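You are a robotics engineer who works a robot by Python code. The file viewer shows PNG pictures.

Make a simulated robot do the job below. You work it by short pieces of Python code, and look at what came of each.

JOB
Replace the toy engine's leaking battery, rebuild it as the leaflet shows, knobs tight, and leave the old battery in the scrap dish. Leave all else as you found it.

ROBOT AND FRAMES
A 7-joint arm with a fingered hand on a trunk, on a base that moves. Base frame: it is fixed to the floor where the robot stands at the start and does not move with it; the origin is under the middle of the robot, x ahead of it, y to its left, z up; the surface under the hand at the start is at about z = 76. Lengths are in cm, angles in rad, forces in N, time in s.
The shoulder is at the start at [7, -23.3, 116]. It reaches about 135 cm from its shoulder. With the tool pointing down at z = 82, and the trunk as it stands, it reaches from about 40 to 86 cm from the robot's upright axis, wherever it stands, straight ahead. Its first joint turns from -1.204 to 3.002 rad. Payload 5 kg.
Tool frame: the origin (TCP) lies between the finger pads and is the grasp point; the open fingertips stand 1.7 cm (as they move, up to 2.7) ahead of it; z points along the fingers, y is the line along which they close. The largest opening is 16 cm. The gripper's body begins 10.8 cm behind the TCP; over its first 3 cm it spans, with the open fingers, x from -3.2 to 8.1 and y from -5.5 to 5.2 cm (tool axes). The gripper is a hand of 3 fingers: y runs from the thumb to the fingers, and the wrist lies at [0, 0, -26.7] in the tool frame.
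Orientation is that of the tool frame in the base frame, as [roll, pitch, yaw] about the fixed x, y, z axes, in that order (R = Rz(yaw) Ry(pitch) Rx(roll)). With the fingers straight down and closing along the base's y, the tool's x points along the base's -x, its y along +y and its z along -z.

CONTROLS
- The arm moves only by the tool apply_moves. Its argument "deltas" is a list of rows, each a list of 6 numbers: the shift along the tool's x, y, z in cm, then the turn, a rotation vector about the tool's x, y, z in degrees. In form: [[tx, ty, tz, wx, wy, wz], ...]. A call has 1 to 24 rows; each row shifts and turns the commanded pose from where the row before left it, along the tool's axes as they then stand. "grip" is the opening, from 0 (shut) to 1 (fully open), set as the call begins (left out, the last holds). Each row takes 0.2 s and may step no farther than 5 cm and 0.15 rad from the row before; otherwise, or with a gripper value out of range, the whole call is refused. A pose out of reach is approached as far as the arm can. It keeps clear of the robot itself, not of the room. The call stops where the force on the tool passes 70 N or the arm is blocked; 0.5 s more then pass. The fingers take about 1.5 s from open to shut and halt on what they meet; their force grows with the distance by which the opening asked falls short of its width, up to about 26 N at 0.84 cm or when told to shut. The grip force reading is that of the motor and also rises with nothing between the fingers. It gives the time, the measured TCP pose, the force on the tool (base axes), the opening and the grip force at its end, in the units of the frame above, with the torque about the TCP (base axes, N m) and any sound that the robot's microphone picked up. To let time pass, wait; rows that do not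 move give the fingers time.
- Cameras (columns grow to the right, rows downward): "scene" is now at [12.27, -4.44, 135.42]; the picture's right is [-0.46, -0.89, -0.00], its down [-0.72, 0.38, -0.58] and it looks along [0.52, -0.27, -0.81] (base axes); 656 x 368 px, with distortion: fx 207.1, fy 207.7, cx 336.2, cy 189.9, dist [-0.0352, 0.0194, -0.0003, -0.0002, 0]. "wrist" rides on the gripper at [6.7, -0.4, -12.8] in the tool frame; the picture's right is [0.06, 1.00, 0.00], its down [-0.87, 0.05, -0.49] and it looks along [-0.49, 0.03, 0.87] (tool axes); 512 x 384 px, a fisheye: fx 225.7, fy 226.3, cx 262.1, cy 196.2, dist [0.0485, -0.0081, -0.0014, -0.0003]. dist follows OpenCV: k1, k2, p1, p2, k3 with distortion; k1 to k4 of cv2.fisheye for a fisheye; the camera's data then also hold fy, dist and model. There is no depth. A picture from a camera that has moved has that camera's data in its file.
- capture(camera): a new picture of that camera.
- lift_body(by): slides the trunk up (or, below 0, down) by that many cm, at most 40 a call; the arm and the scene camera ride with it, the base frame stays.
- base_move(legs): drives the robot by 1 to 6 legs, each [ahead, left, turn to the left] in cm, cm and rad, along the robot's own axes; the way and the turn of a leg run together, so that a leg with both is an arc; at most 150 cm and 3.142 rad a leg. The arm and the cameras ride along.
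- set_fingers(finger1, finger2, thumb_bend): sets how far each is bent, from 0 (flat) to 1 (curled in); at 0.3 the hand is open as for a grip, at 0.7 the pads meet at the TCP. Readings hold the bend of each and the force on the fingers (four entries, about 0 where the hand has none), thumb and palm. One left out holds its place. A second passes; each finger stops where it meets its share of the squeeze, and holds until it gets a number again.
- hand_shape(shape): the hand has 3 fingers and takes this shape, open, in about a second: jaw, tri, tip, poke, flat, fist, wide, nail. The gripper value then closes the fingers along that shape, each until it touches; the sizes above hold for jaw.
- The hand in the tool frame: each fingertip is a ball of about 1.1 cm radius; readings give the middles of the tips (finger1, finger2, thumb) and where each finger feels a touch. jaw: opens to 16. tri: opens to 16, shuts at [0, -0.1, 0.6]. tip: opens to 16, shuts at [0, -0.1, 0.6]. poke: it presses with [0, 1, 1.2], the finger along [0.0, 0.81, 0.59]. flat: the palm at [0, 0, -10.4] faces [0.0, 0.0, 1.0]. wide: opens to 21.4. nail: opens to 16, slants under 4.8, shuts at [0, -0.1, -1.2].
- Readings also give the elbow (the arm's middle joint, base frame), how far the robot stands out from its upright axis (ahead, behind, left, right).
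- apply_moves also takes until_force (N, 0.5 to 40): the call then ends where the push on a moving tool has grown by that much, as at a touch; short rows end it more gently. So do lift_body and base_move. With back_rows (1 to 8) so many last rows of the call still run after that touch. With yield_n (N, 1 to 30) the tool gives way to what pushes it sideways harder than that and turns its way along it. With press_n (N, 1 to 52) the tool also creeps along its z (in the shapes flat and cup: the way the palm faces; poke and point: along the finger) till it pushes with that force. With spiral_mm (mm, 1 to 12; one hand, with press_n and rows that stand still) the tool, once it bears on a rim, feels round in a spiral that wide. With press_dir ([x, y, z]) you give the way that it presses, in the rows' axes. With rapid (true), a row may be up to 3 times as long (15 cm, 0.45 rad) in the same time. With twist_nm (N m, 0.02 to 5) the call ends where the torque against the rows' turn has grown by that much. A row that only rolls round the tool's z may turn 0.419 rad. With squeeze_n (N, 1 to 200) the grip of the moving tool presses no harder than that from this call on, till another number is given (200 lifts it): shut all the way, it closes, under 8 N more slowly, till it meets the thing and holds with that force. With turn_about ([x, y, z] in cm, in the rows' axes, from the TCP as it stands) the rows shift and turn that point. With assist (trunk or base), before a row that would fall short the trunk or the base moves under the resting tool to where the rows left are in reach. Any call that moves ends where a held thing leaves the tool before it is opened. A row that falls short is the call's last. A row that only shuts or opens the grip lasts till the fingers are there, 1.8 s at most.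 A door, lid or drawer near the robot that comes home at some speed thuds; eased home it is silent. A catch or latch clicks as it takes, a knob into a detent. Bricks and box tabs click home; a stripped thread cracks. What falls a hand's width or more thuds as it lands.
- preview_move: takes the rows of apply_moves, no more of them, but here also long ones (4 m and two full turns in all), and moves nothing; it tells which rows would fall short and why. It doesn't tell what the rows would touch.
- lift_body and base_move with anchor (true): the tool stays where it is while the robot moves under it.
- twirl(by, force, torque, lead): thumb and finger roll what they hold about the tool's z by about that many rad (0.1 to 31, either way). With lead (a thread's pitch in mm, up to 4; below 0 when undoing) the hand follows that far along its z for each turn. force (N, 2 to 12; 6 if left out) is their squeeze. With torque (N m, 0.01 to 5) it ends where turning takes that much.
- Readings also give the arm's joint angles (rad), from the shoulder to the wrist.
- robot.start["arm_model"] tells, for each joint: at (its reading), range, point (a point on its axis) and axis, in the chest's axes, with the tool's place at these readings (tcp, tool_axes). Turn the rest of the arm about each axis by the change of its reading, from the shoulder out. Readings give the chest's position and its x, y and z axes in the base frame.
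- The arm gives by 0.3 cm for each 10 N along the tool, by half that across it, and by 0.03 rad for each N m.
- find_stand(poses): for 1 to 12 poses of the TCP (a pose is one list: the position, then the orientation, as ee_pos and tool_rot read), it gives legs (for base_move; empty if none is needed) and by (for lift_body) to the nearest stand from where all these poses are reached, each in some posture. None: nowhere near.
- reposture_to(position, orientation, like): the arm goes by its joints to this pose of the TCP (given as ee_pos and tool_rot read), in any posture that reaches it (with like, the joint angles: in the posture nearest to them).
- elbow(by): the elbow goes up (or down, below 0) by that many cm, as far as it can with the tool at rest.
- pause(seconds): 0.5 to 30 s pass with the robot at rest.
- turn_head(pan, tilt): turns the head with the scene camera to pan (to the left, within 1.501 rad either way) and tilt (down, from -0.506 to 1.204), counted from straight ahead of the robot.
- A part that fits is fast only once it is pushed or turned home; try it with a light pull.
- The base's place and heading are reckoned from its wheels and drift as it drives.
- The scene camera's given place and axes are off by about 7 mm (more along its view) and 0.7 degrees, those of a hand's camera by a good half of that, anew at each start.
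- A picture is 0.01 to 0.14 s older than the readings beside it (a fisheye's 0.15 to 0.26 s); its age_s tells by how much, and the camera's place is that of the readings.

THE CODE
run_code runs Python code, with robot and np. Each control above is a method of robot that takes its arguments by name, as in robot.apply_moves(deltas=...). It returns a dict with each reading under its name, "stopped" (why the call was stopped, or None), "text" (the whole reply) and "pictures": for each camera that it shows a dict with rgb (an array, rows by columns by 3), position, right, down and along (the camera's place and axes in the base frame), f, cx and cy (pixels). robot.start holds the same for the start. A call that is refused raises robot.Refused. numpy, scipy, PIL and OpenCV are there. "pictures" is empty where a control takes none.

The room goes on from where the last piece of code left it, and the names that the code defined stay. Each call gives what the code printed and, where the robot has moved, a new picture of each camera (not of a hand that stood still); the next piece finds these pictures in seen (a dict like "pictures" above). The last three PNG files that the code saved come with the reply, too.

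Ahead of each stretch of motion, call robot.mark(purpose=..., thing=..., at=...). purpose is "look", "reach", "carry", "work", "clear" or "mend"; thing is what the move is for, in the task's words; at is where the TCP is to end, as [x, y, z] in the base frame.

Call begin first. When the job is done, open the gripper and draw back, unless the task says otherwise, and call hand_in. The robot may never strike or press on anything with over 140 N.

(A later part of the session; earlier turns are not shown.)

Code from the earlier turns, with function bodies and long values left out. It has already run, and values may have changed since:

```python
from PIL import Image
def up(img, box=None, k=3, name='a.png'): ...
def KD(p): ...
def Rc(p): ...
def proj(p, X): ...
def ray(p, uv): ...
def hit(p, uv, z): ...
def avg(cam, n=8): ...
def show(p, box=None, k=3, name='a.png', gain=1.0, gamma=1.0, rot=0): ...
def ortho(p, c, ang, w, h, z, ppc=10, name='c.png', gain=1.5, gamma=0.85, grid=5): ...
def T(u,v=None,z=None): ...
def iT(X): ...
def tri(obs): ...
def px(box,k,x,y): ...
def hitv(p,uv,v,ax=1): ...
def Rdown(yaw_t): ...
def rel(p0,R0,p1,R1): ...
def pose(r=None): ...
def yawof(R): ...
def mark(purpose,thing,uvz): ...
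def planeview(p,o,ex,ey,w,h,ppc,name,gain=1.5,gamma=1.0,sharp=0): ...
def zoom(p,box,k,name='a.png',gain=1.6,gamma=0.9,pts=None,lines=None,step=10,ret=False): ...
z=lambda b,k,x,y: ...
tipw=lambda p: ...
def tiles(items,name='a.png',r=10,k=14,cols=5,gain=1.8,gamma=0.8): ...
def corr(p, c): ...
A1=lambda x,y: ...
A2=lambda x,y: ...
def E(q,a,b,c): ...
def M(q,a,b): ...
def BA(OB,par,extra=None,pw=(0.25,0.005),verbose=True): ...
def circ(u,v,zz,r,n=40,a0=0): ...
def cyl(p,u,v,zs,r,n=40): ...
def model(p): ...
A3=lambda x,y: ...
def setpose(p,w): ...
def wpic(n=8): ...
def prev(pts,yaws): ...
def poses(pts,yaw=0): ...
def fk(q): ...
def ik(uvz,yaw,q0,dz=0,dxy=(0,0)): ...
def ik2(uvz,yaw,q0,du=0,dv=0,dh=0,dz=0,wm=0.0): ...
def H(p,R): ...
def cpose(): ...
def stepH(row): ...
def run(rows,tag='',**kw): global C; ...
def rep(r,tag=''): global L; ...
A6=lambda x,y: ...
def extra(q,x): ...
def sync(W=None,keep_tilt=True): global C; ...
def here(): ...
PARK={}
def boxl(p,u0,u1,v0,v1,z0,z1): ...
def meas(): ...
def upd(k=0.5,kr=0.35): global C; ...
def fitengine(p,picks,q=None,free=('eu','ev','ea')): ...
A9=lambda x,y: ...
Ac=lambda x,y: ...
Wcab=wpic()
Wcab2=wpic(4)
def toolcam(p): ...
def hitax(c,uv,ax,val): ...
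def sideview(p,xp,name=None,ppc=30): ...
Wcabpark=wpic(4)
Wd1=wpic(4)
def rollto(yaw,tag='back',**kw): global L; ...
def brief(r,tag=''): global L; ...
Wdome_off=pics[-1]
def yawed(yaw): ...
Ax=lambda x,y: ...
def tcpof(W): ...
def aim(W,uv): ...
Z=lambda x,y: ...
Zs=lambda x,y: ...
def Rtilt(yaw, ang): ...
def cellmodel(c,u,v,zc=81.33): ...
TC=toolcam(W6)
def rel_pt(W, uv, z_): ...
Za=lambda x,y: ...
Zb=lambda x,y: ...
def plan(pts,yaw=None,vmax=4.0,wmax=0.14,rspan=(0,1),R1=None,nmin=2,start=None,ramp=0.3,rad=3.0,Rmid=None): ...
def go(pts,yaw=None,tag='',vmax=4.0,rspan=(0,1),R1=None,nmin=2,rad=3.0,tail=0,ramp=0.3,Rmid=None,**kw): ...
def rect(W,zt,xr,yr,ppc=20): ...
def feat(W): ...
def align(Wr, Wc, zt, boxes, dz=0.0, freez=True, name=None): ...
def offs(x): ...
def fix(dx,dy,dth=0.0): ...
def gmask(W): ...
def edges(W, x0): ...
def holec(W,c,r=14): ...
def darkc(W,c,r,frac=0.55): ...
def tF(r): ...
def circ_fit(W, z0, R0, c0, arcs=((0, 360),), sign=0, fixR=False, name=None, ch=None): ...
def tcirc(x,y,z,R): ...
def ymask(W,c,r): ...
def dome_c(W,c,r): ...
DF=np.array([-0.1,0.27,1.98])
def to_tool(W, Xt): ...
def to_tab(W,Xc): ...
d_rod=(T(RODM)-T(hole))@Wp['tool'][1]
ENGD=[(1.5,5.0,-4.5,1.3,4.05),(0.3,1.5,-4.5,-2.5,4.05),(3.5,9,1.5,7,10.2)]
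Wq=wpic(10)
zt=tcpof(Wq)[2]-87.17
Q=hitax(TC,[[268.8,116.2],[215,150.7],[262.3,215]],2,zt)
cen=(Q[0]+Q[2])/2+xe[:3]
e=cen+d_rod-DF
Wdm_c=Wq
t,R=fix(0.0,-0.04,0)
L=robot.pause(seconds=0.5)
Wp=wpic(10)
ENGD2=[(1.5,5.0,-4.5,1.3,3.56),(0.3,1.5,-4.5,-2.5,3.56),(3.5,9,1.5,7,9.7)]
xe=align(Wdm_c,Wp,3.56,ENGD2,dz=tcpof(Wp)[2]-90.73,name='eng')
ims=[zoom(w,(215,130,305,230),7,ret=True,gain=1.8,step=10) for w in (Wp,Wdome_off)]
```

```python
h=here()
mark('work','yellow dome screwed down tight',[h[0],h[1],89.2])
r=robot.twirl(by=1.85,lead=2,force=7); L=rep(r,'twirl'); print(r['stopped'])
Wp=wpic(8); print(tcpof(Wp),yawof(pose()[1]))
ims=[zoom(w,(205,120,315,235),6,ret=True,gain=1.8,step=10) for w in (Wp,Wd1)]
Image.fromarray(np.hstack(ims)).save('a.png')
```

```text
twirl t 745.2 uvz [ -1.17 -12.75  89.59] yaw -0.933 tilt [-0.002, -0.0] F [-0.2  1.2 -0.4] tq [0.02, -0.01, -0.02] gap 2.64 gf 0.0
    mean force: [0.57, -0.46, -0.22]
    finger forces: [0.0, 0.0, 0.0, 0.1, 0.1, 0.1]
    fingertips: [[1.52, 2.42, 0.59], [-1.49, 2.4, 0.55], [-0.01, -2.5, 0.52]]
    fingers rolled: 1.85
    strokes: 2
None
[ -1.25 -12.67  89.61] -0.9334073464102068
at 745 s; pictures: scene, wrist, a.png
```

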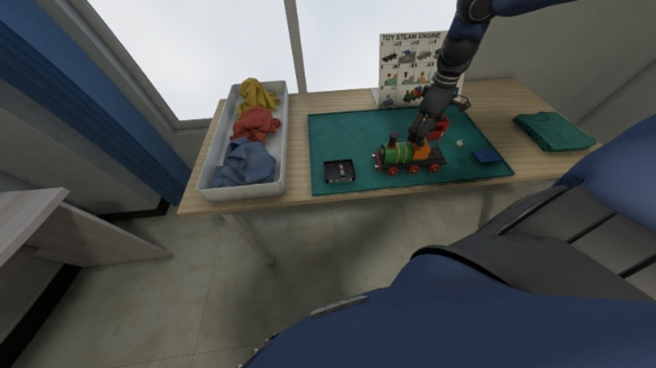

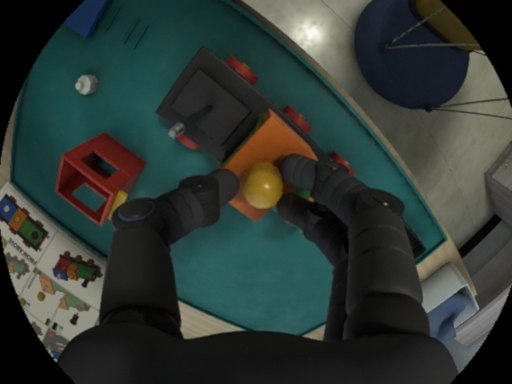

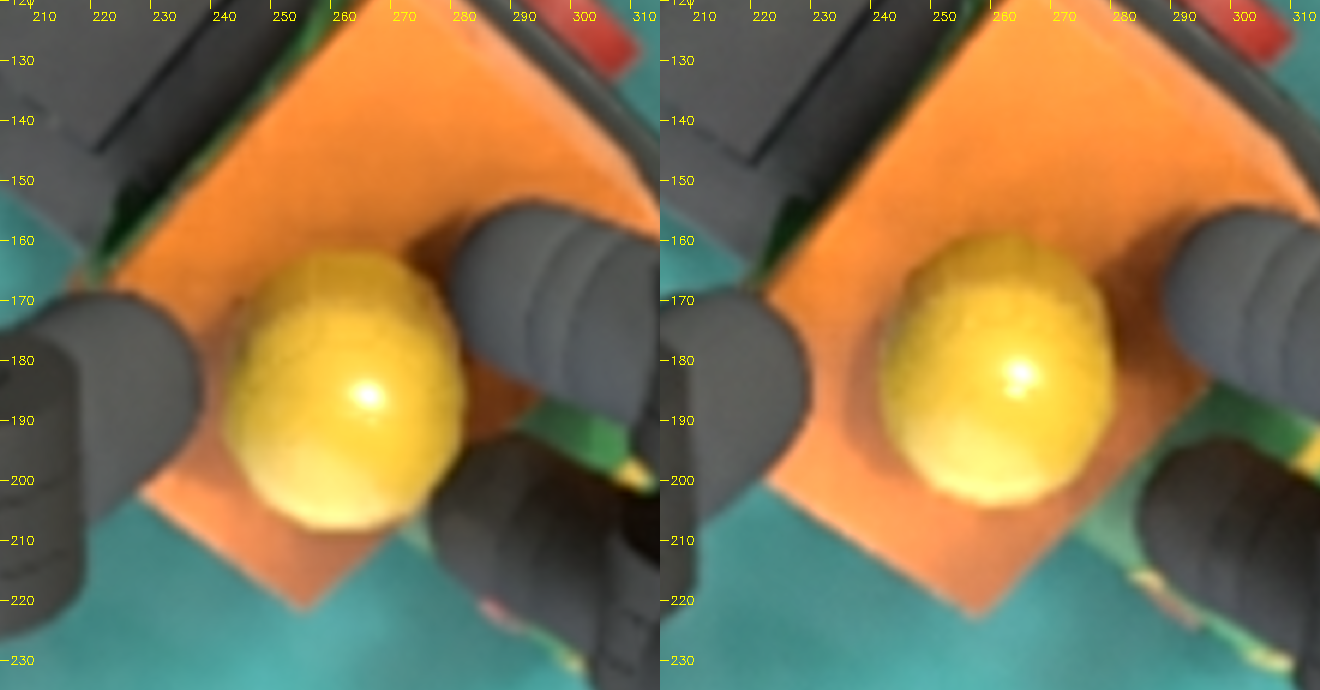

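```python
def windback(yaw,shift=None):
    global L
    d=yawof(pose()[1])-yaw
    w=np.array([0.5]+[1]*max(1,int(np.ceil(abs(d)/0.40))-1)+[0.5]); w=w/w.sum()
    rows=[[0,0,0,0,0,float(np.degrees(d*x))] for x in w]
    if shift is not None: rows=[list(map(float,shift))+[0,0,0]]+rows
    L=robot.apply_moves(deltas=rows)
    if L['stopped']: rep(L,'back')
    return L
def dome_state():
    W=wpic(4); 
    print('   tcp',tcpof(W).round(2),'yaw %.2f'%yawof(pose()[1])); return W
tot=1.85
for i in range(4):
    r=windback(0.92,[0,0.13,0] if i==0 else None)
    if r['stopped']: break
    r=robot.twirl(by=1.85,lead=2,force=7); L=r; tot+=r['fingers rolled']
    print(i,'t',r['t'],'rolled',r['fingers rolled'],r['strokes'],r['stopped'],'tot',tot); Wp=dome_state()
    if r['stopped'] or abs(yawof(pose()[1])+0.93)>0.15: break
ims=[zoom(w,(205,120,315,235),6,ret=True,gain=1.8,step=10) for w in (Wp,Wd1)]
Image.fromarray(np.hstack(ims)).save('a.png')
```

```text
0 t 755.0 rolled 1.85 2 None tot 3.7
   tcp [ -1.55 -12.92  89.49] yaw -0.93
1 t 764.5 rolled 1.85 2 None tot 5.550000000000001
   tcp [ -1.71 -12.95  89.42] yaw -0.93
2 t 774.1 rolled 1.85 2 None tot 7.4
   tcp [ -1.59 -12.85  89.39] yaw -0.93
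3 t 784.2 rolled 1.85 2 None tot 9.25
   tcp [ -1.31 -12.72  89.33] yaw -0.93
at 784 s; pictures: scene, wrist, a.png
```

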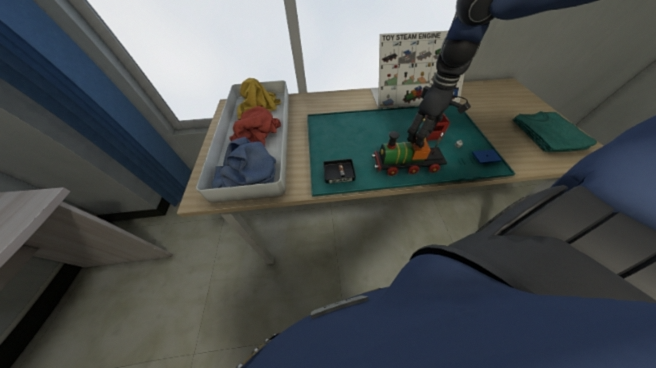

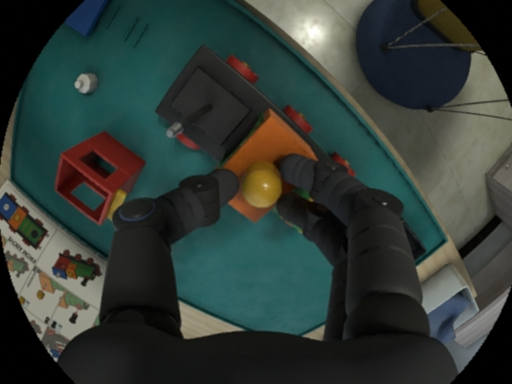

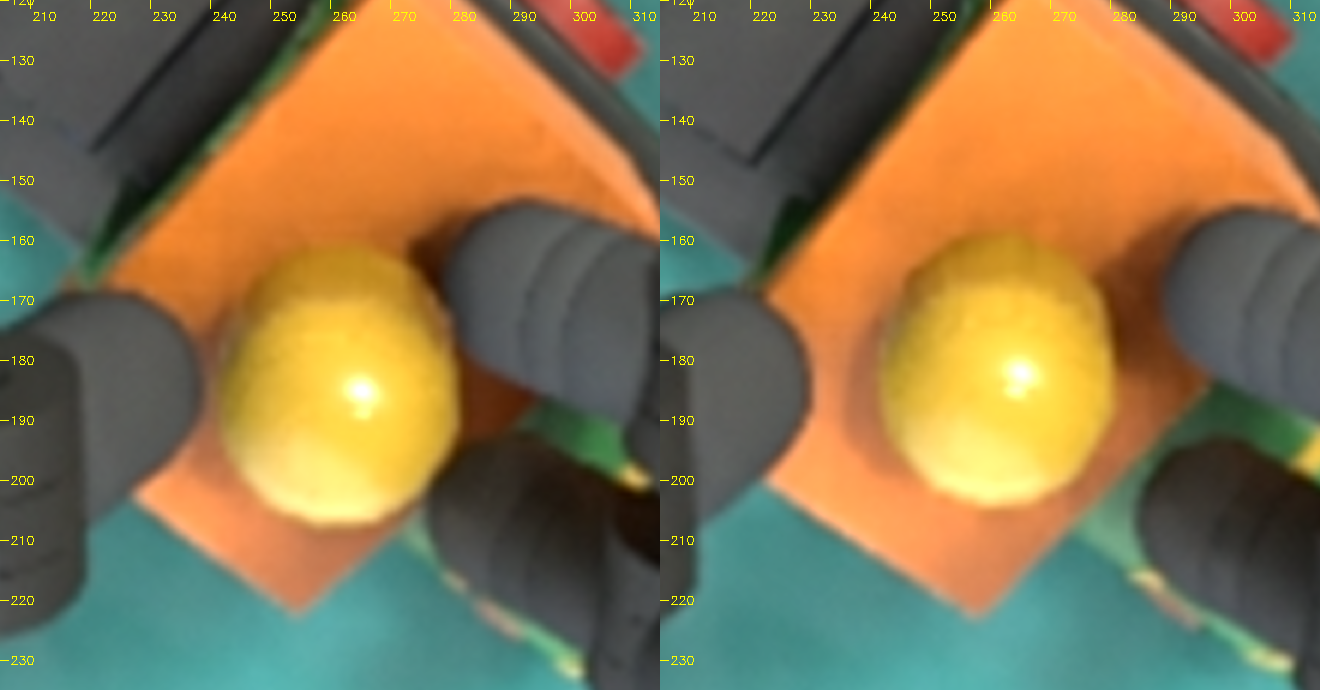

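```python
for i in range(4):
    dz=np.clip(tcpof(Wp)[2]-89.38,-0.2,0.0)
    r=windback(0.92,[0,0,dz] if dz<-0.07 else None)
    if r['stopped']: break
    r=robot.twirl(by=1.85,lead=2,force=7); L=r; tot+=r['fingers rolled']
    print(i,'t',r['t'],'rolled',r['fingers rolled'],r['strokes'],r['stopped'],'tot',tot); Wp=dome_state()
    if r['stopped'] or abs(yawof(pose()[1])+0.93)>0.15: break
ims=[zoom(w,(205,120,315,235),6,ret=True,gain=1.8,step=10) for w in (Wp,Wd1)]
Image.fromarray(np.hstack(ims)).save('a.png')
```

```text
0 t 793.6 rolled 1.85 2 None tot 11.1
   tcp [ -1.37 -12.97  89.31] yaw -0.93
1 t 803.5 rolled 1.85 2 None tot 12.95
   tcp [ -1.61 -12.99  89.21] yaw -0.93
2 t 813.8 rolled 1.85 2 None tot 14.799999999999999
   tcp [ -1.5  -12.94  89.3 ] yaw -0.93
3 t 823.8 rolled 1.85 2 None tot 16.65
   tcp [ -1.53 -12.82  89.25] yaw -0.92
at 824 s; pictures: scene, wrist, a.png
```

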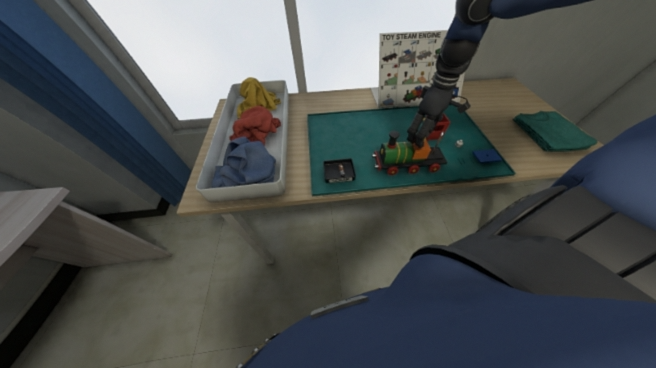

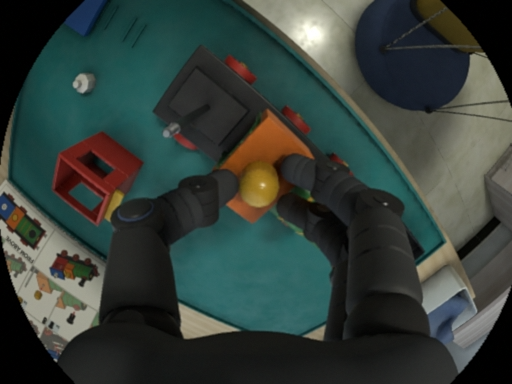

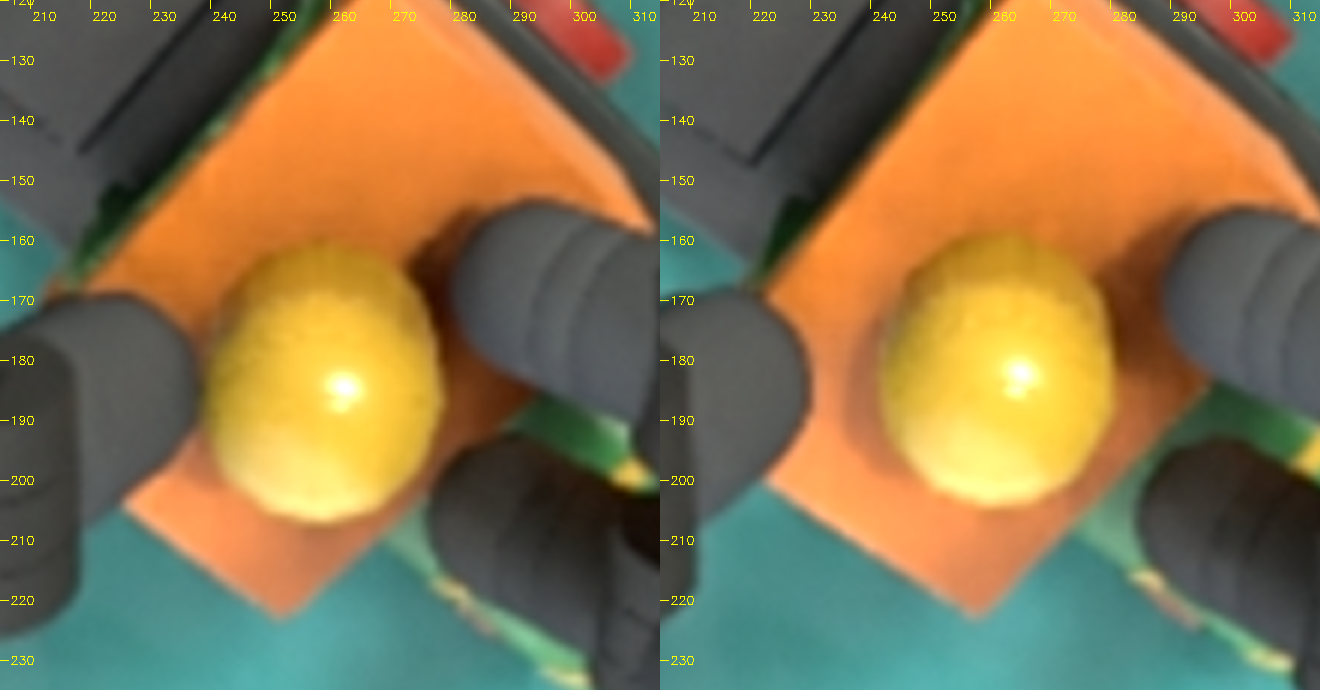

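```python
def stroke(y0=0.92,ang=1.84,open_=2.64,sq=9,tw=0.18,n=11,shift=None):
    global L
    r=windback(y0,shift)
    if r['stopped']: return r,0
    L=r=robot.apply_moves(deltas=[[0]*6]*2,grip=0,squeeze_n=sq); ff=r['finger forces']; ya=yawof(pose()[1])
    L=r=robot.apply_moves(deltas=[[0,0,0,0,0,float(np.degrees(ang/n))]]*n,twist_nm=tw)
    a=ya-yawof(pose()[1])
    print('stroke t %.1f turned %.2f'%(r['t'],a),'ff',ff,'tq',r['wrist_torque'],'F',r['ft_force'],'gap',r['finger_gap'],r['stopped'],iT(r['ee_pos']).round(2))
    if not r['stopped']: L=robot.apply_moves(deltas=[[0]*6],grip=open_/16)
    return r,a
for i in range(4):
    r,a=stroke(shift=[0,0,-0.1] if i==0 else None); tot+=a
    if r['stopped']: break
print(tot); L=robot.pause(seconds=0.5); print(L['wrist_torque'],L['mean force'],L['finger forces'],L['touch']); Wp=dome_state()
ims=[zoom(w,(205,120,315,235),6,ret=True,gain=1.8,step=10) for w in (Wp,Wd1)]
Image.fromarray(np.hstack(ims)).save('a.png')
```

```text
stroke t 830.2 turned 1.84 ff [3.1, 2.9, 0.0, 0.1, 4.6, 0.0] tq [-0.03, -0.01, -0.01] F [-2.1, -1.6, -0.3] gap 1.65 None [ -1.56 -12.83  89.21]
stroke t 836.8 turned 1.84 ff [3.3, 2.1, 0.1, 0.1, 6.1, 0.0] tq [-0.03, -0.03, -0.01] F [1.9, -2.5, 1.6] gap 1.65 None [ -1.52 -12.85  89.43]
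stroke t 843.7 turned 1.26 ff [3.0, 2.2, 0.0, 0.0, 6.6, 0.1] tq [-0.01, -0.01, 0.13] F [1.5, -2.9, 2.0] gap 1.54 stopped in row 9: the torque grew by the amount asked; the commanded pose is now the measured one [ -1.46 -12.83  89.36]
21.598
[-0.02, -0.02, 0.11] [1.8, -2.55, 1.42] [7.8, 4.2, 0.0, 0.0, 10.2, 0.0] [[0.98, 1.18, 0.61], [-0.96, 1.16, 0.56], [0.12, -1.2, 0.59]]
   tcp [ -1.48 -12.81  89.39] yaw -0.34
at 844 s; pictures: scene, wrist, a.png
```

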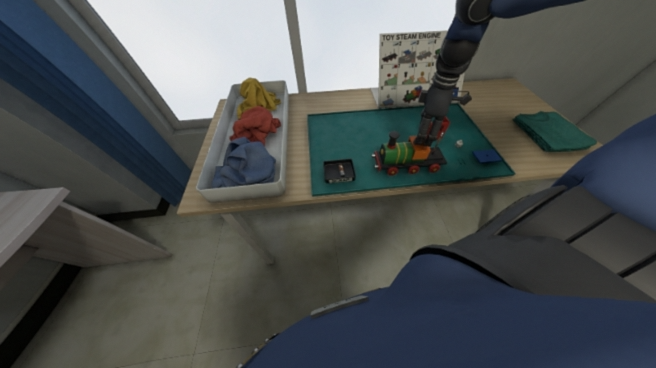

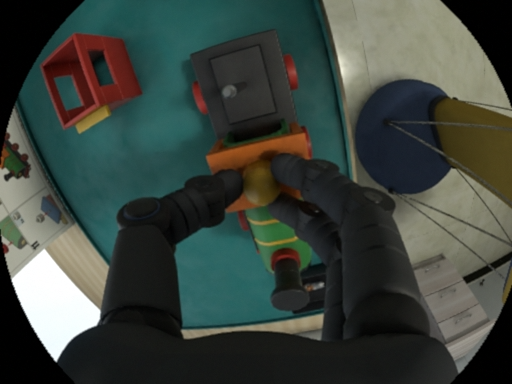

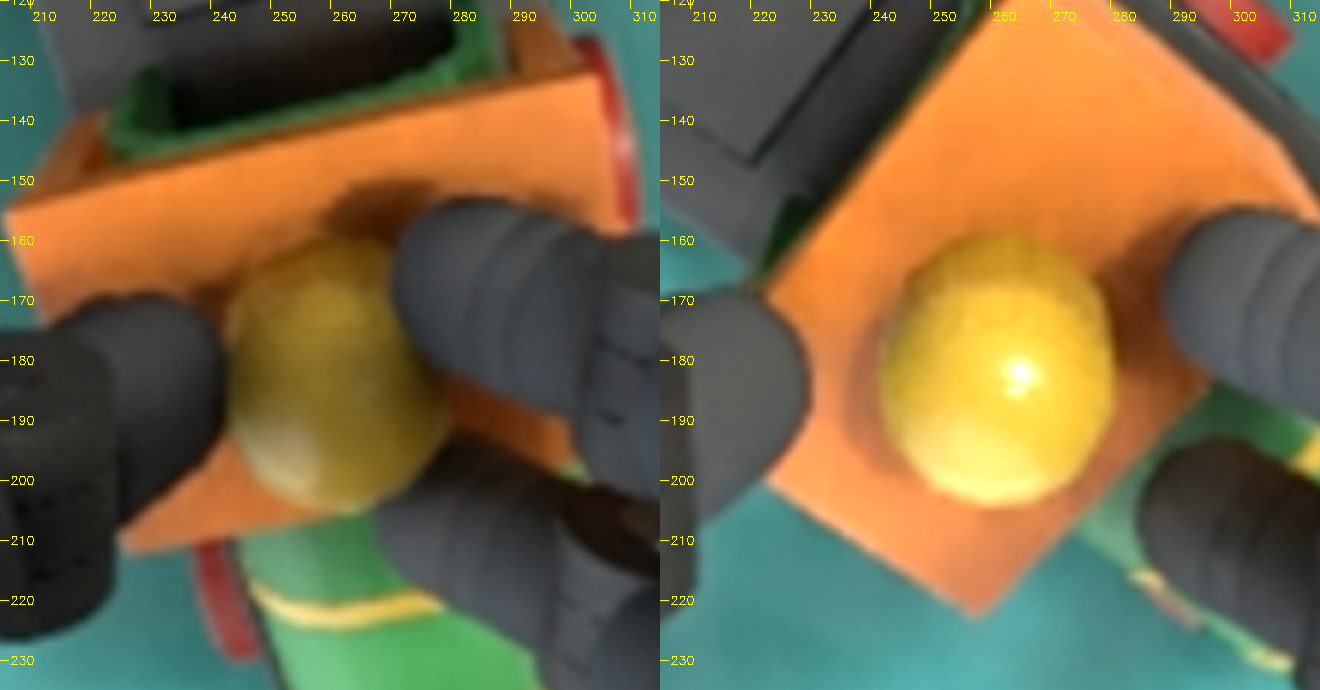

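```python
y0=yawof(pose()[1])
r=robot.apply_moves(deltas=[[0,0,0,0,0,2.0]]*12+[[0]*6]*2,twist_nm=0.09); L=rep(r,'nip'); print(r['wrist_torque'],y0-yawof(pose()[1]))
Wp=dome_state()
ims=[zoom(w,(205,120,315,235),6,ret=True,gain=1.8,step=10) for w in (Wp,Wd1)]
Image.fromarray(np.hstack(ims)).save('a.png')
```

```text
nip t 846.7 uvz [ -1.42 -13.    89.46] yaw -0.549 tilt [0.012, 0.005] F [ 0.4 -0.3 -0.2] tq [0.03, -0.02, 0.09] gap 1.73 gf 8.8
    finger forces: [6.9, 6.5, 0.1, 0.0, 7.4, 0.1]
    fingertips: [[1.5, 1.67, 0.62], [-1.49, 1.93, 0.61], [0.04, -2.11, 0.48]]
    touch: [[0.93, 1.15, 0.63], [-0.99, 1.33, 0.6], [0.03, -1.13, 0.57]]
    stopped in row 7: the torque grew by the amount asked; the commanded pose is now the measured one
[0.03, -0.02, 0.09] 0.20599999999999968
   tcp [ -1.43 -12.93  89.45] yaw -0.55
at 847 s; pictures: scene, wrist, a.png
```

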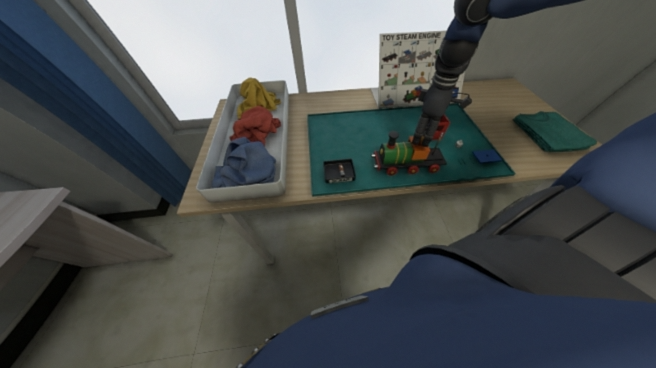

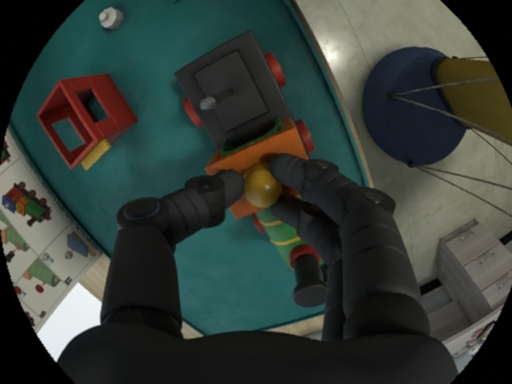

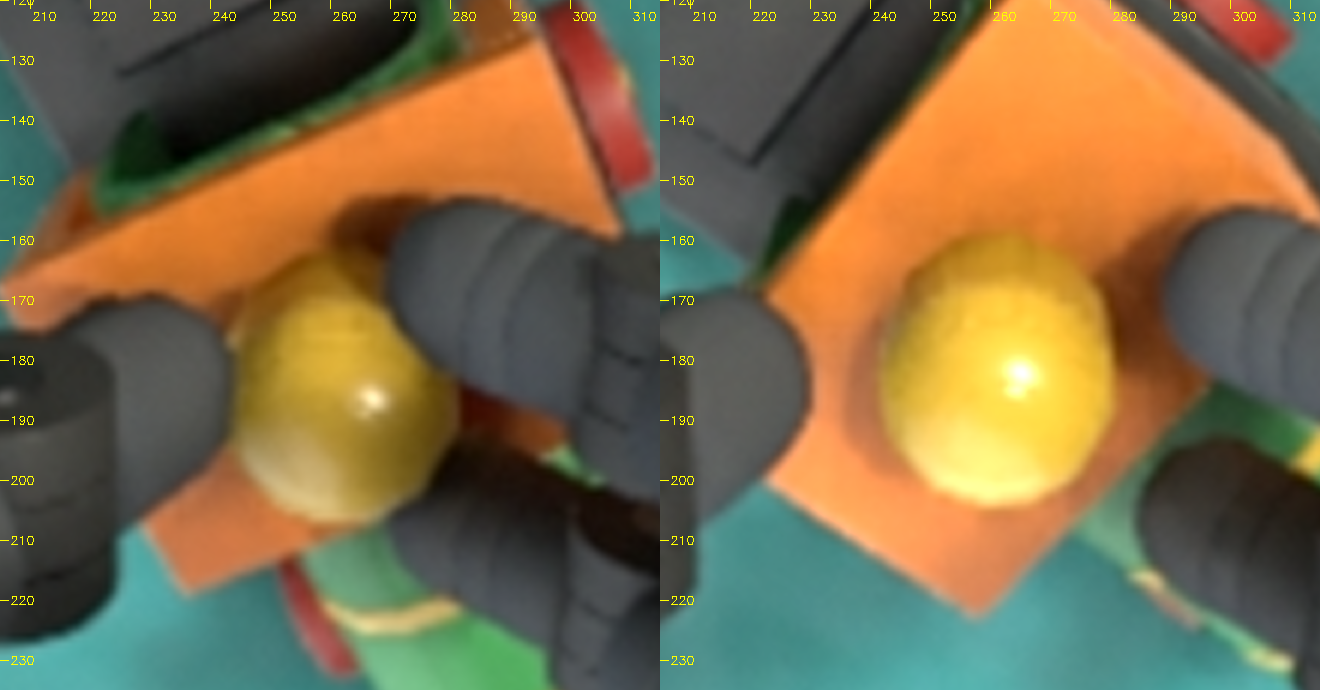

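```python
C=H(T(tcpof(Wp)),pose()[1]); h=here()
mark('clear','yellow dome',[h[0],h[1],94.5])
run([[0]*6]*1,'open',grip=0.24)
Wdomedone=wpic(6)
pk=iT(PARK['cab'][:3,3]); print(pk,yawof(PARK['cab'][:3,:3]))
go([[h[0],h[1],95.0],[h[0]+1.5,h[1]+2.0,95.2]],tag='up',rad=1.5,ramp=0.25)
mark('reach','red cab',pk)
go([[pk[0],pk[1],94.5],[pk[0],pk[1],87.5]],yaw=0.007,tag='to cab',grip=0.48,rad=4,rspan=(0.0,0.8),tail=2)
Wp=wpic(8); print(tcpof(Wp),tcpof(Wcabpark))
ims=[zoom(w,(160,60,360,330),2.7,ret=True,gain=2.0,step=20) for w in (Wp,Wcabpark,Wcab2)]
Image.fromarray(np.hstack(ims)).save('a.png')
```

```text
open t 848.0 uvz [ -1.43 -12.97  89.44] yaw -0.553 tilt [0.011, 0.003] F [-0.3  0.3 -0.8] tq [-0.01, -0.03, 0.0] gap 3.78 gf 0.0
    mean force: [-0.41, 0.23, -0.16]
    finger forces: [0.0, 0.1, 0.0, 0.1, 0.0, 0.0]
    fingertips: [[1.56, 3.0, 0.74], [-1.48, 3.01, 0.75], [0.0, -3.11, 0.57]]
    cmd [ -1.43 -12.93  89.45] yaw -0.549 err [-0.   -0.03 -0.01] q [-0.091, 2.002, 0.002, 2.292, -1.22, 0.243, 0.133]
[12.01  2.02 80.42] 0.006664901280864617
up t 849.0 uvz [  0.52 -10.8   95.06] yaw -0.553 tilt [0.009, 0.005] F [-1.  -0.5  0.5] tq [-0.03, -0.01, 0.03] gap 3.71 gf 0.1
    finger forces: [0.1, 0.0, 0.0, 0.0, 0.0, 0.1]
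    fingertips: [[1.56, 3.0, 0.74], [-1.48, 3.01, 0.75], [0.0, -3.11, 0.57]]
    cmd [  0.07 -10.93  95.2 ] yaw -0.549 err [ 0.45  0.13 -0.14] q [-0.005, 2.094, -0.045, 2.227, -1.204, 0.365, 0.061]
to cab t 851.2 uvz [12.13  1.8  87.28] yaw -0.005 tilt [-0.005, -0.004] F [0.1 0.5 0. ] tq [0.02, 0.05, 0.01] gap 7.64 gf 0.1
    mean force: [-0.25, 0.03, -0.31]
    finger forces: [0.0, 0.0, 0.1, 0.0, 0.0, 0.0]
    fingertips: [[1.44, 4.82, 0.66], [-1.43, 4.9, 0.65], [0.0, -4.91, 0.44]]
    cmd [12.01  2.02 87.5 ] yaw 0.007 err [ 0.12 -0.21 -0.22] q [-0.236, 2.077, -0.127, 1.845, -1.059, 0.37, -0.803]
[12.14  1.85 87.31] [12.06  2.06 80.45]
at 851 s; pictures: scene, wrist, a.png
```

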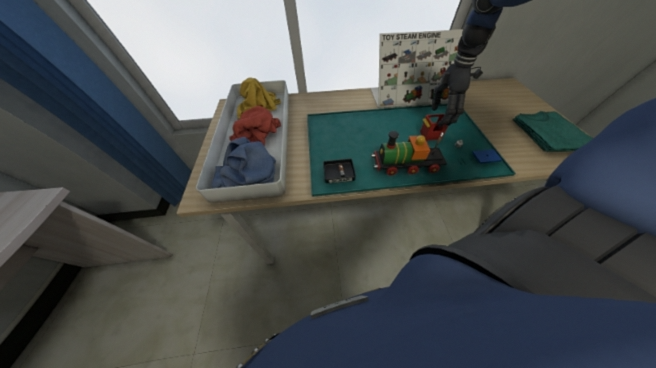

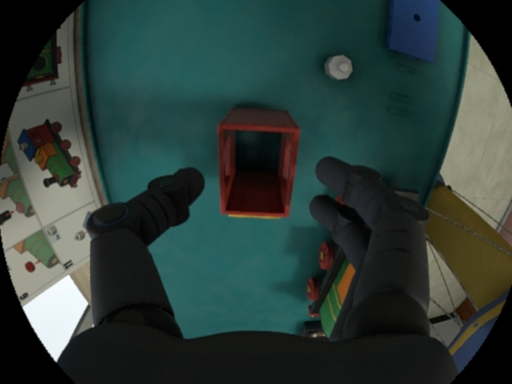

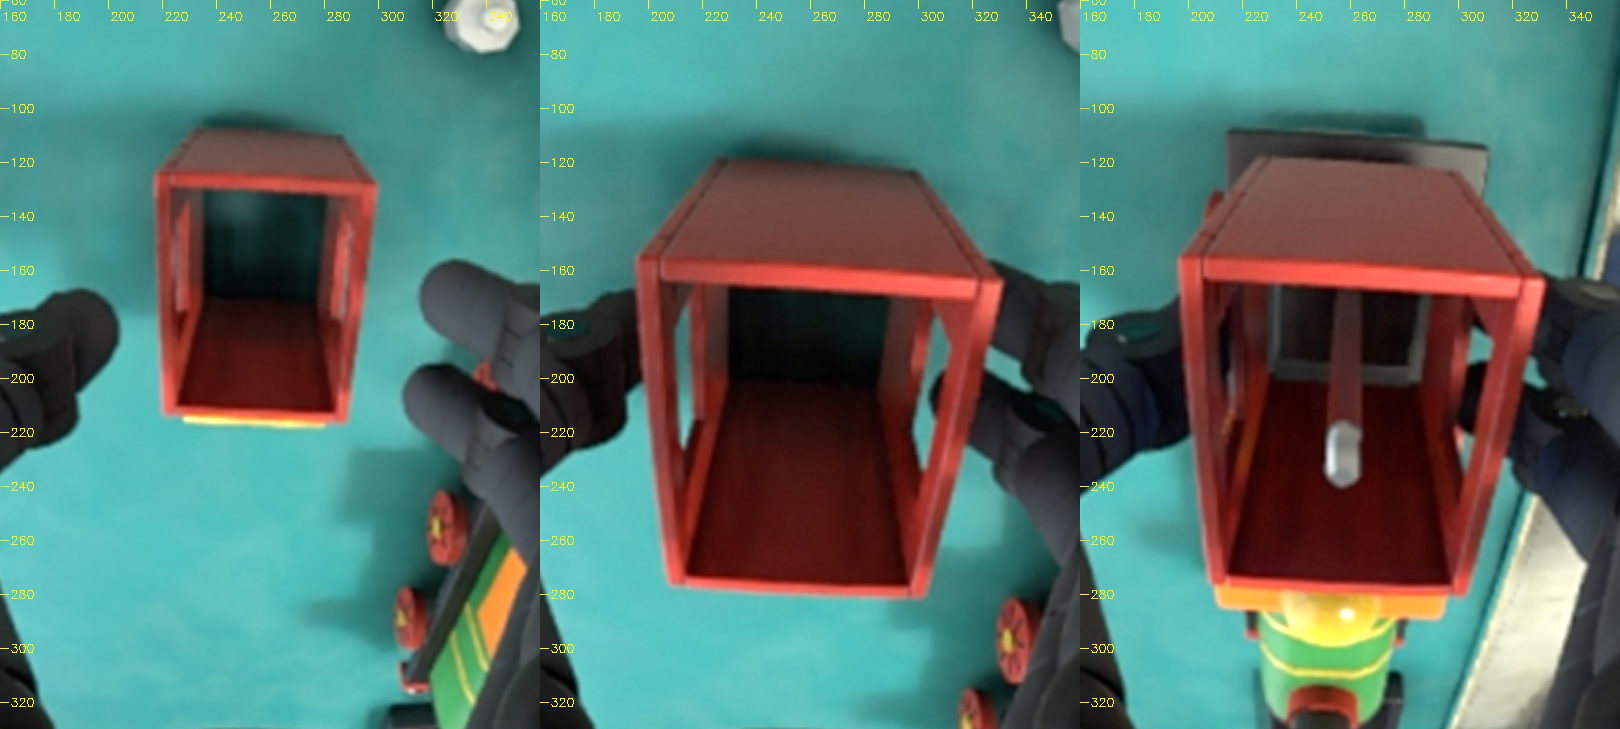

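```python
Qr=hitax(TC,[[196,155],[331.5,163.5],[302.5,281],[207.5,277]],2,-4.6); Qn=hitax(TC,[[217.5,123],[299.5,127.7],[289,216],[220.5,213]],2,2.27)
print(Qr.round(2),Qn.round(2),Qr.mean(0),Qn.mean(0))
CABB=[(3.2,4.3,-3.3,3.3),(-3.7,3.2,-3.3,-2.2),(-3.7,3.2,2.2,3.3),(-3.9,-3.3,-2.2,2.2)]
x=align(Wcabpark,Wp,-4.6,CABB,dz=6.87,name='cab')
x0=align(Wcab2,Wcabpark,-4.6,CABB,dz=0,name='park vs held')
```

```text
[[ 3.93 -2.81 -4.6 ]
 [ 3.96  2.8  -4.6 ]
 [-3.42  2.82 -4.6 ]
 [-3.52 -2.81 -4.6 ]] [[ 3.83 -3.2   2.27]
 [ 3.88  2.48  2.27]
 [-3.47  2.65  2.27]
 [-3.59 -3.08  2.27]] [ 0.24  0.   -4.6 ] [ 0.16 -0.29  2.27]
align cab [-0.038, -0.288, 6.561, -0.016] ncc 0.64
align park vs held [-0.008, -0.046, -0.036, -0.001] ncc 0.59
at 851 s; pictures: none, as the robot has not moved
```

```python
r=go([[12.04,2.08,85.5],[12.04,2.08,80.42]],yaw=0.012,tag='down',until_force=4,vmax=1.3,rad=1,rspan=(0,0.4))
if not r['stopped']:
    r=run([[0]*6]*2,'grip',grip=0,squeeze_n=12)
Wg=wpic(8)
x=align(Wcab2,Wg,-4.6,CABB,dz=0,name='in hand')
ims=[zoom(w,(180,100,345,300),4.5,ret=True,gain=2.0,step=20) for w in (Wg,Wcab2)]
Image.fromarray(np.hstack(ims)).save('a.png')
```

```text
down t 854.5 uvz [11.99  1.96 80.19] yaw 0.005 tilt [-0.006, -0.004] F [-0.6 -0.4  0.8] tq [0.04, 0.01, 0.0] gap 7.64 gf 0.0
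    finger forces: [0.1, 0.1, 0.0, 0.0, 0.0, 0.0]
    fingertips: [[1.44, 4.82, 0.66], [-1.43, 4.9, 0.65], [0.0, -4.91, 0.44]]
    cmd [12.04  2.08 80.42] yaw 0.012 err [-0.05 -0.12 -0.23] q [-0.358, 2.026, -0.099, 1.833, -0.991, 0.291, -0.801]
grip t 856.2 uvz [11.98  1.97 80.19] yaw 0.002 tilt [-0.008, -0.004] F [ 0.6 -0.8  0.3] tq [-0.01, 0.01, -0.01] gap 5.28 gf 12.3
    mean force: [-0.16, -0.07, 0.12]
    finger forces: [5.4, 6.0, 0.1, 0.1, 11.3, 0.0]
    fingertips: [[1.48, 3.64, 0.59], [-1.54, 3.69, 0.76], [-0.01, -3.9, 0.48]]
    touch: [[1.56, 2.84, 0.64], [-1.49, 2.92, 0.68], [0.02, -2.85, 0.45]]
    cmd [12.04  2.08 80.42] yaw 0.012 err [-0.06 -0.11 -0.23] q [-0.356, 2.026, -0.099, 1.834, -0.991, 0.291, -0.801]
align in hand [-0.028, -0.114, -0.342, -0.002] ncc 0.71
at 856 s; pictures: scene, wrist, a.png
```

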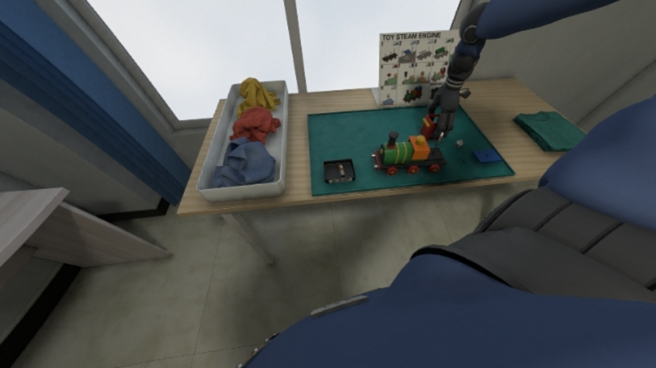

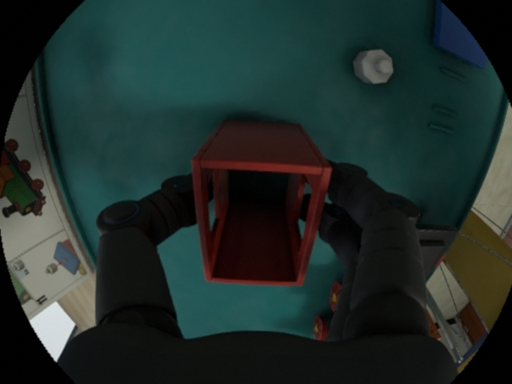

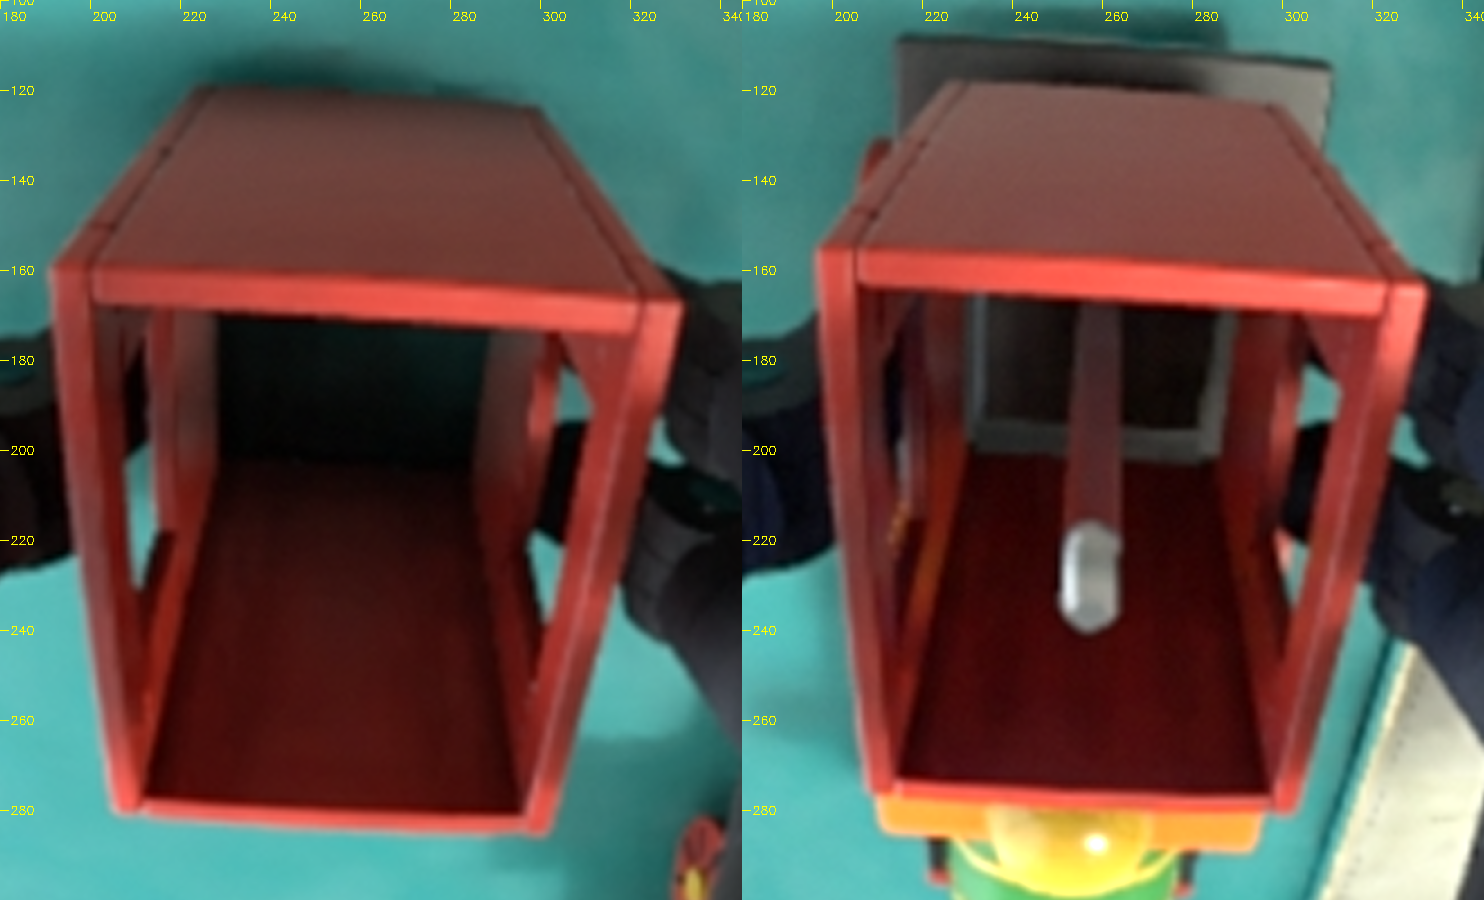

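```python
h=here(); tg=np.array([5.13,-13.08,91.8])
mark('carry','red cab onto its plinth',[tg[0],tg[1],84.3])
go([[h[0],h[1],97],[tg[0],tg[1],98.5],tg],yaw=-0.012,tag='cab over',rad=[6,2.5],vmax=3.2,tail=2)
Wp=wpic(10); print(tcpof(Wp))
x=align(Wg,Wp,-4.94,CABB,dz=0,name='in hand')
ims=[zoom(w,(180,90,345,320),4.4,ret=True,gain=2.6,gamma=0.8,step=20) for w in (Wp,Wcab)]
Image.fromarray(np.hstack(ims)).save('a.png')
```

```text
cab over t 859.9 uvz [  4.84 -13.18  91.85] yaw -0.014 tilt [-0.008, -0.003] F [ 0.9  0.5 -0.8] tq [-0.02, -0.02, 0.01] gap 5.28 gf 11.8
    mean force: [0.54, 0.11, -1.41]
    finger forces: [5.4, 5.9, 0.0, 0.0, 11.3, 0.0]
    fingertips: [[1.48, 3.64, 0.59], [-1.54, 3.69, 0.76], [-0.01, -3.81, 0.52]]
    touch: [[1.54, 2.89, 0.52], [-1.49, 2.87, 0.75], [-0.05, -2.84, 0.57]]
    cmd [  5.13 -13.08  91.8 ] yaw -0.012 err [-0.29 -0.1   0.05] q [0.145, 2.077, -0.281, 2.241, -1.159, 0.321, -0.564]
[  4.88 -13.16  91.85]
align in hand [-0.002, 0.014, -0.006, 0.0] ncc 0.84
at 860 s; pictures: scene, wrist, a.png
```

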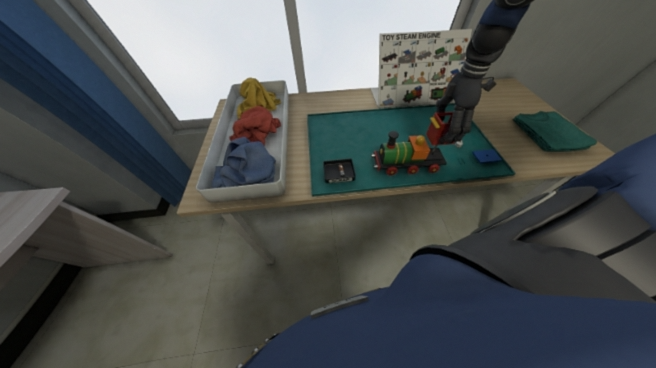

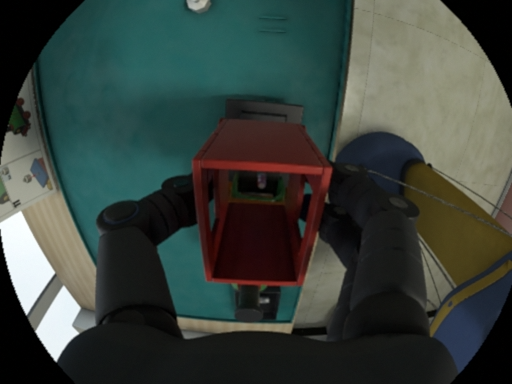

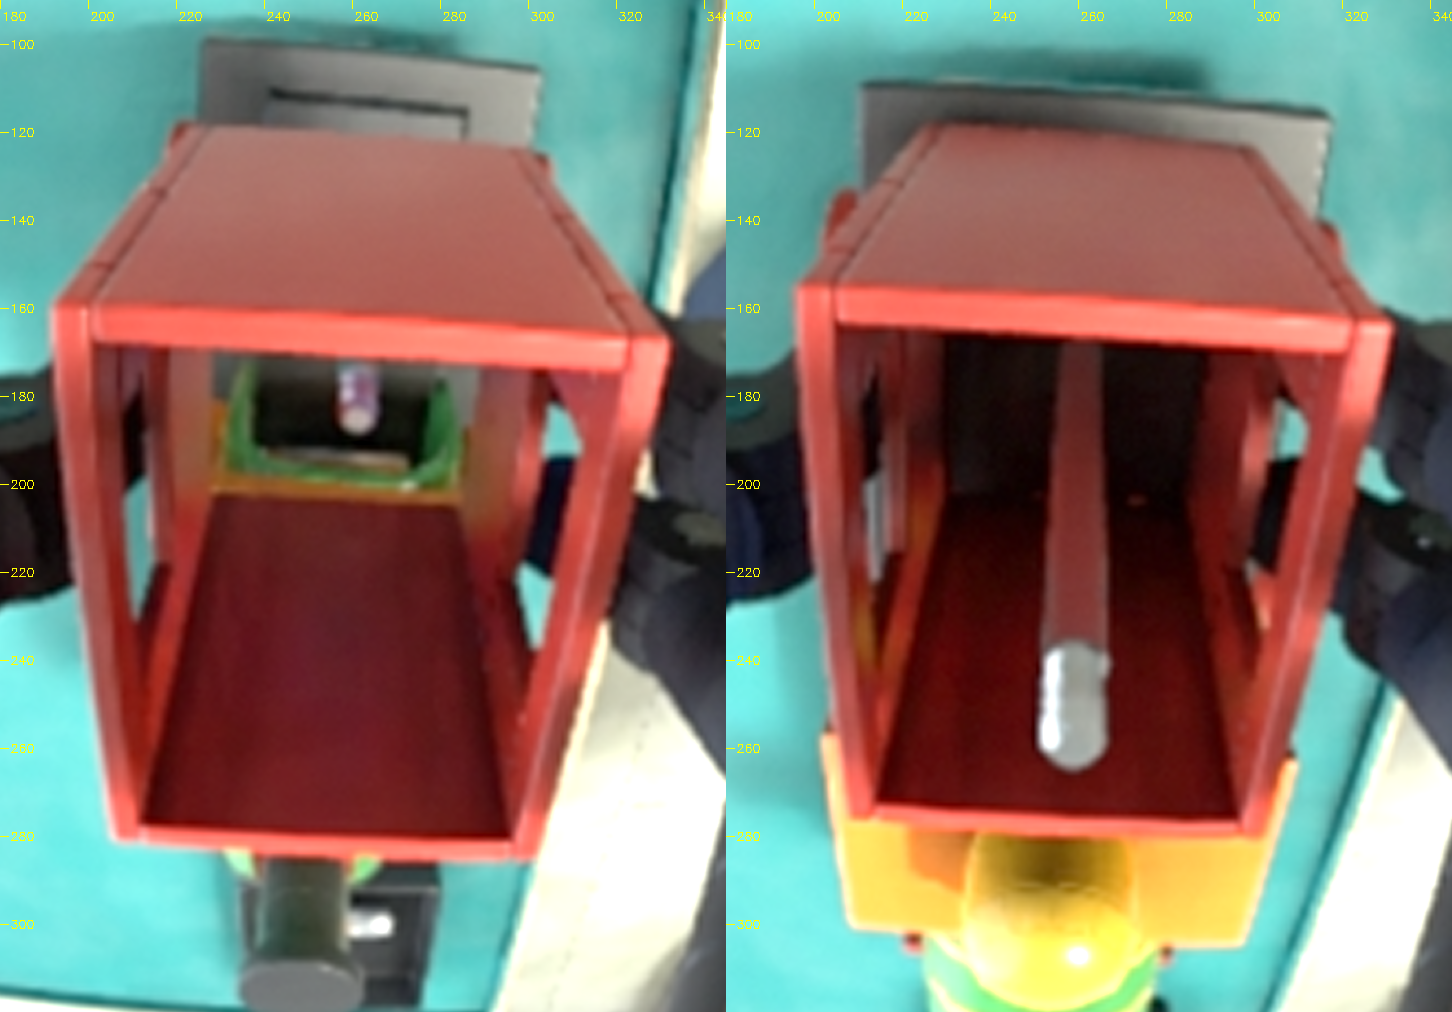

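```python
def rect_edge(px,z):
    Q=hitax(TC,px,2,z); d=Q[1]-Q[0]; return Q.mean(0).round(2),round(np.linalg.norm(d),2),round(float(np.arctan2(-d[0],d[1])),3)
ims=[zoom(w,(200,90,325,135),12,ret=True,gain=2.2,gamma=0.8,step=10) for w in (Wp,Wcab,Wcab2)]
Image.fromarray(np.vstack(ims)).save('a.png')
for z_ in (3.78,3.98):
    print('ref chassis',rect_edge([[211,108.7],[317,115.3]],z_),'ref cab foot',rect_edge([[225.5,118],[300.5,123.5]],z_))
for z_ in (11.2,11.4):
    print('now chassis',rect_edge([[225.7,98.7],[302.7,106]],z_),'plinth',rect_edge([[241,110],[286.3,114.5]],z_))
print('now cab foot',rect_edge([[223,118.5],[299.7,124]],3.7))
print('rod tip now',hitax(TC,[261.2,184.5],2,91.85-90.9),'ref',hitax(TC,[258.7,258],2,84.43-90.9))
```

```text
ref chassis (array([ 4.63, -0.01,  3.78]), np.float64(7.95), -0.008) ref cab foot (array([ 3.91, -0.05,  3.78]), np.float64(5.66), 0.004)
ref chassis (array([ 4.6 , -0.01,  3.98]), np.float64(8.04), -0.008) ref cab foot (array([ 3.87, -0.04,  3.98]), np.float64(5.73), 0.004)
now chassis (array([ 4.53,  0.05, 11.2 ]), np.float64(8.17), 0.024) plinth (array([ 3.41,  0.06, 11.2 ]), np.float64(4.84), 0.03)
now chassis (array([ 4.51,  0.05, 11.4 ]), np.float64(8.23), 0.024) plinth (array([ 3.38,  0.06, 11.4 ]), np.float64(4.88), 0.03)
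now cab foot (array([ 3.88, -0.17,  3.7 ]), np.float64(5.76), 0.004)
rod tip now [-0.05  0.1   0.95] ref [ 0.29  0.02 -6.47]
at 860 s; pictures: a.png
```

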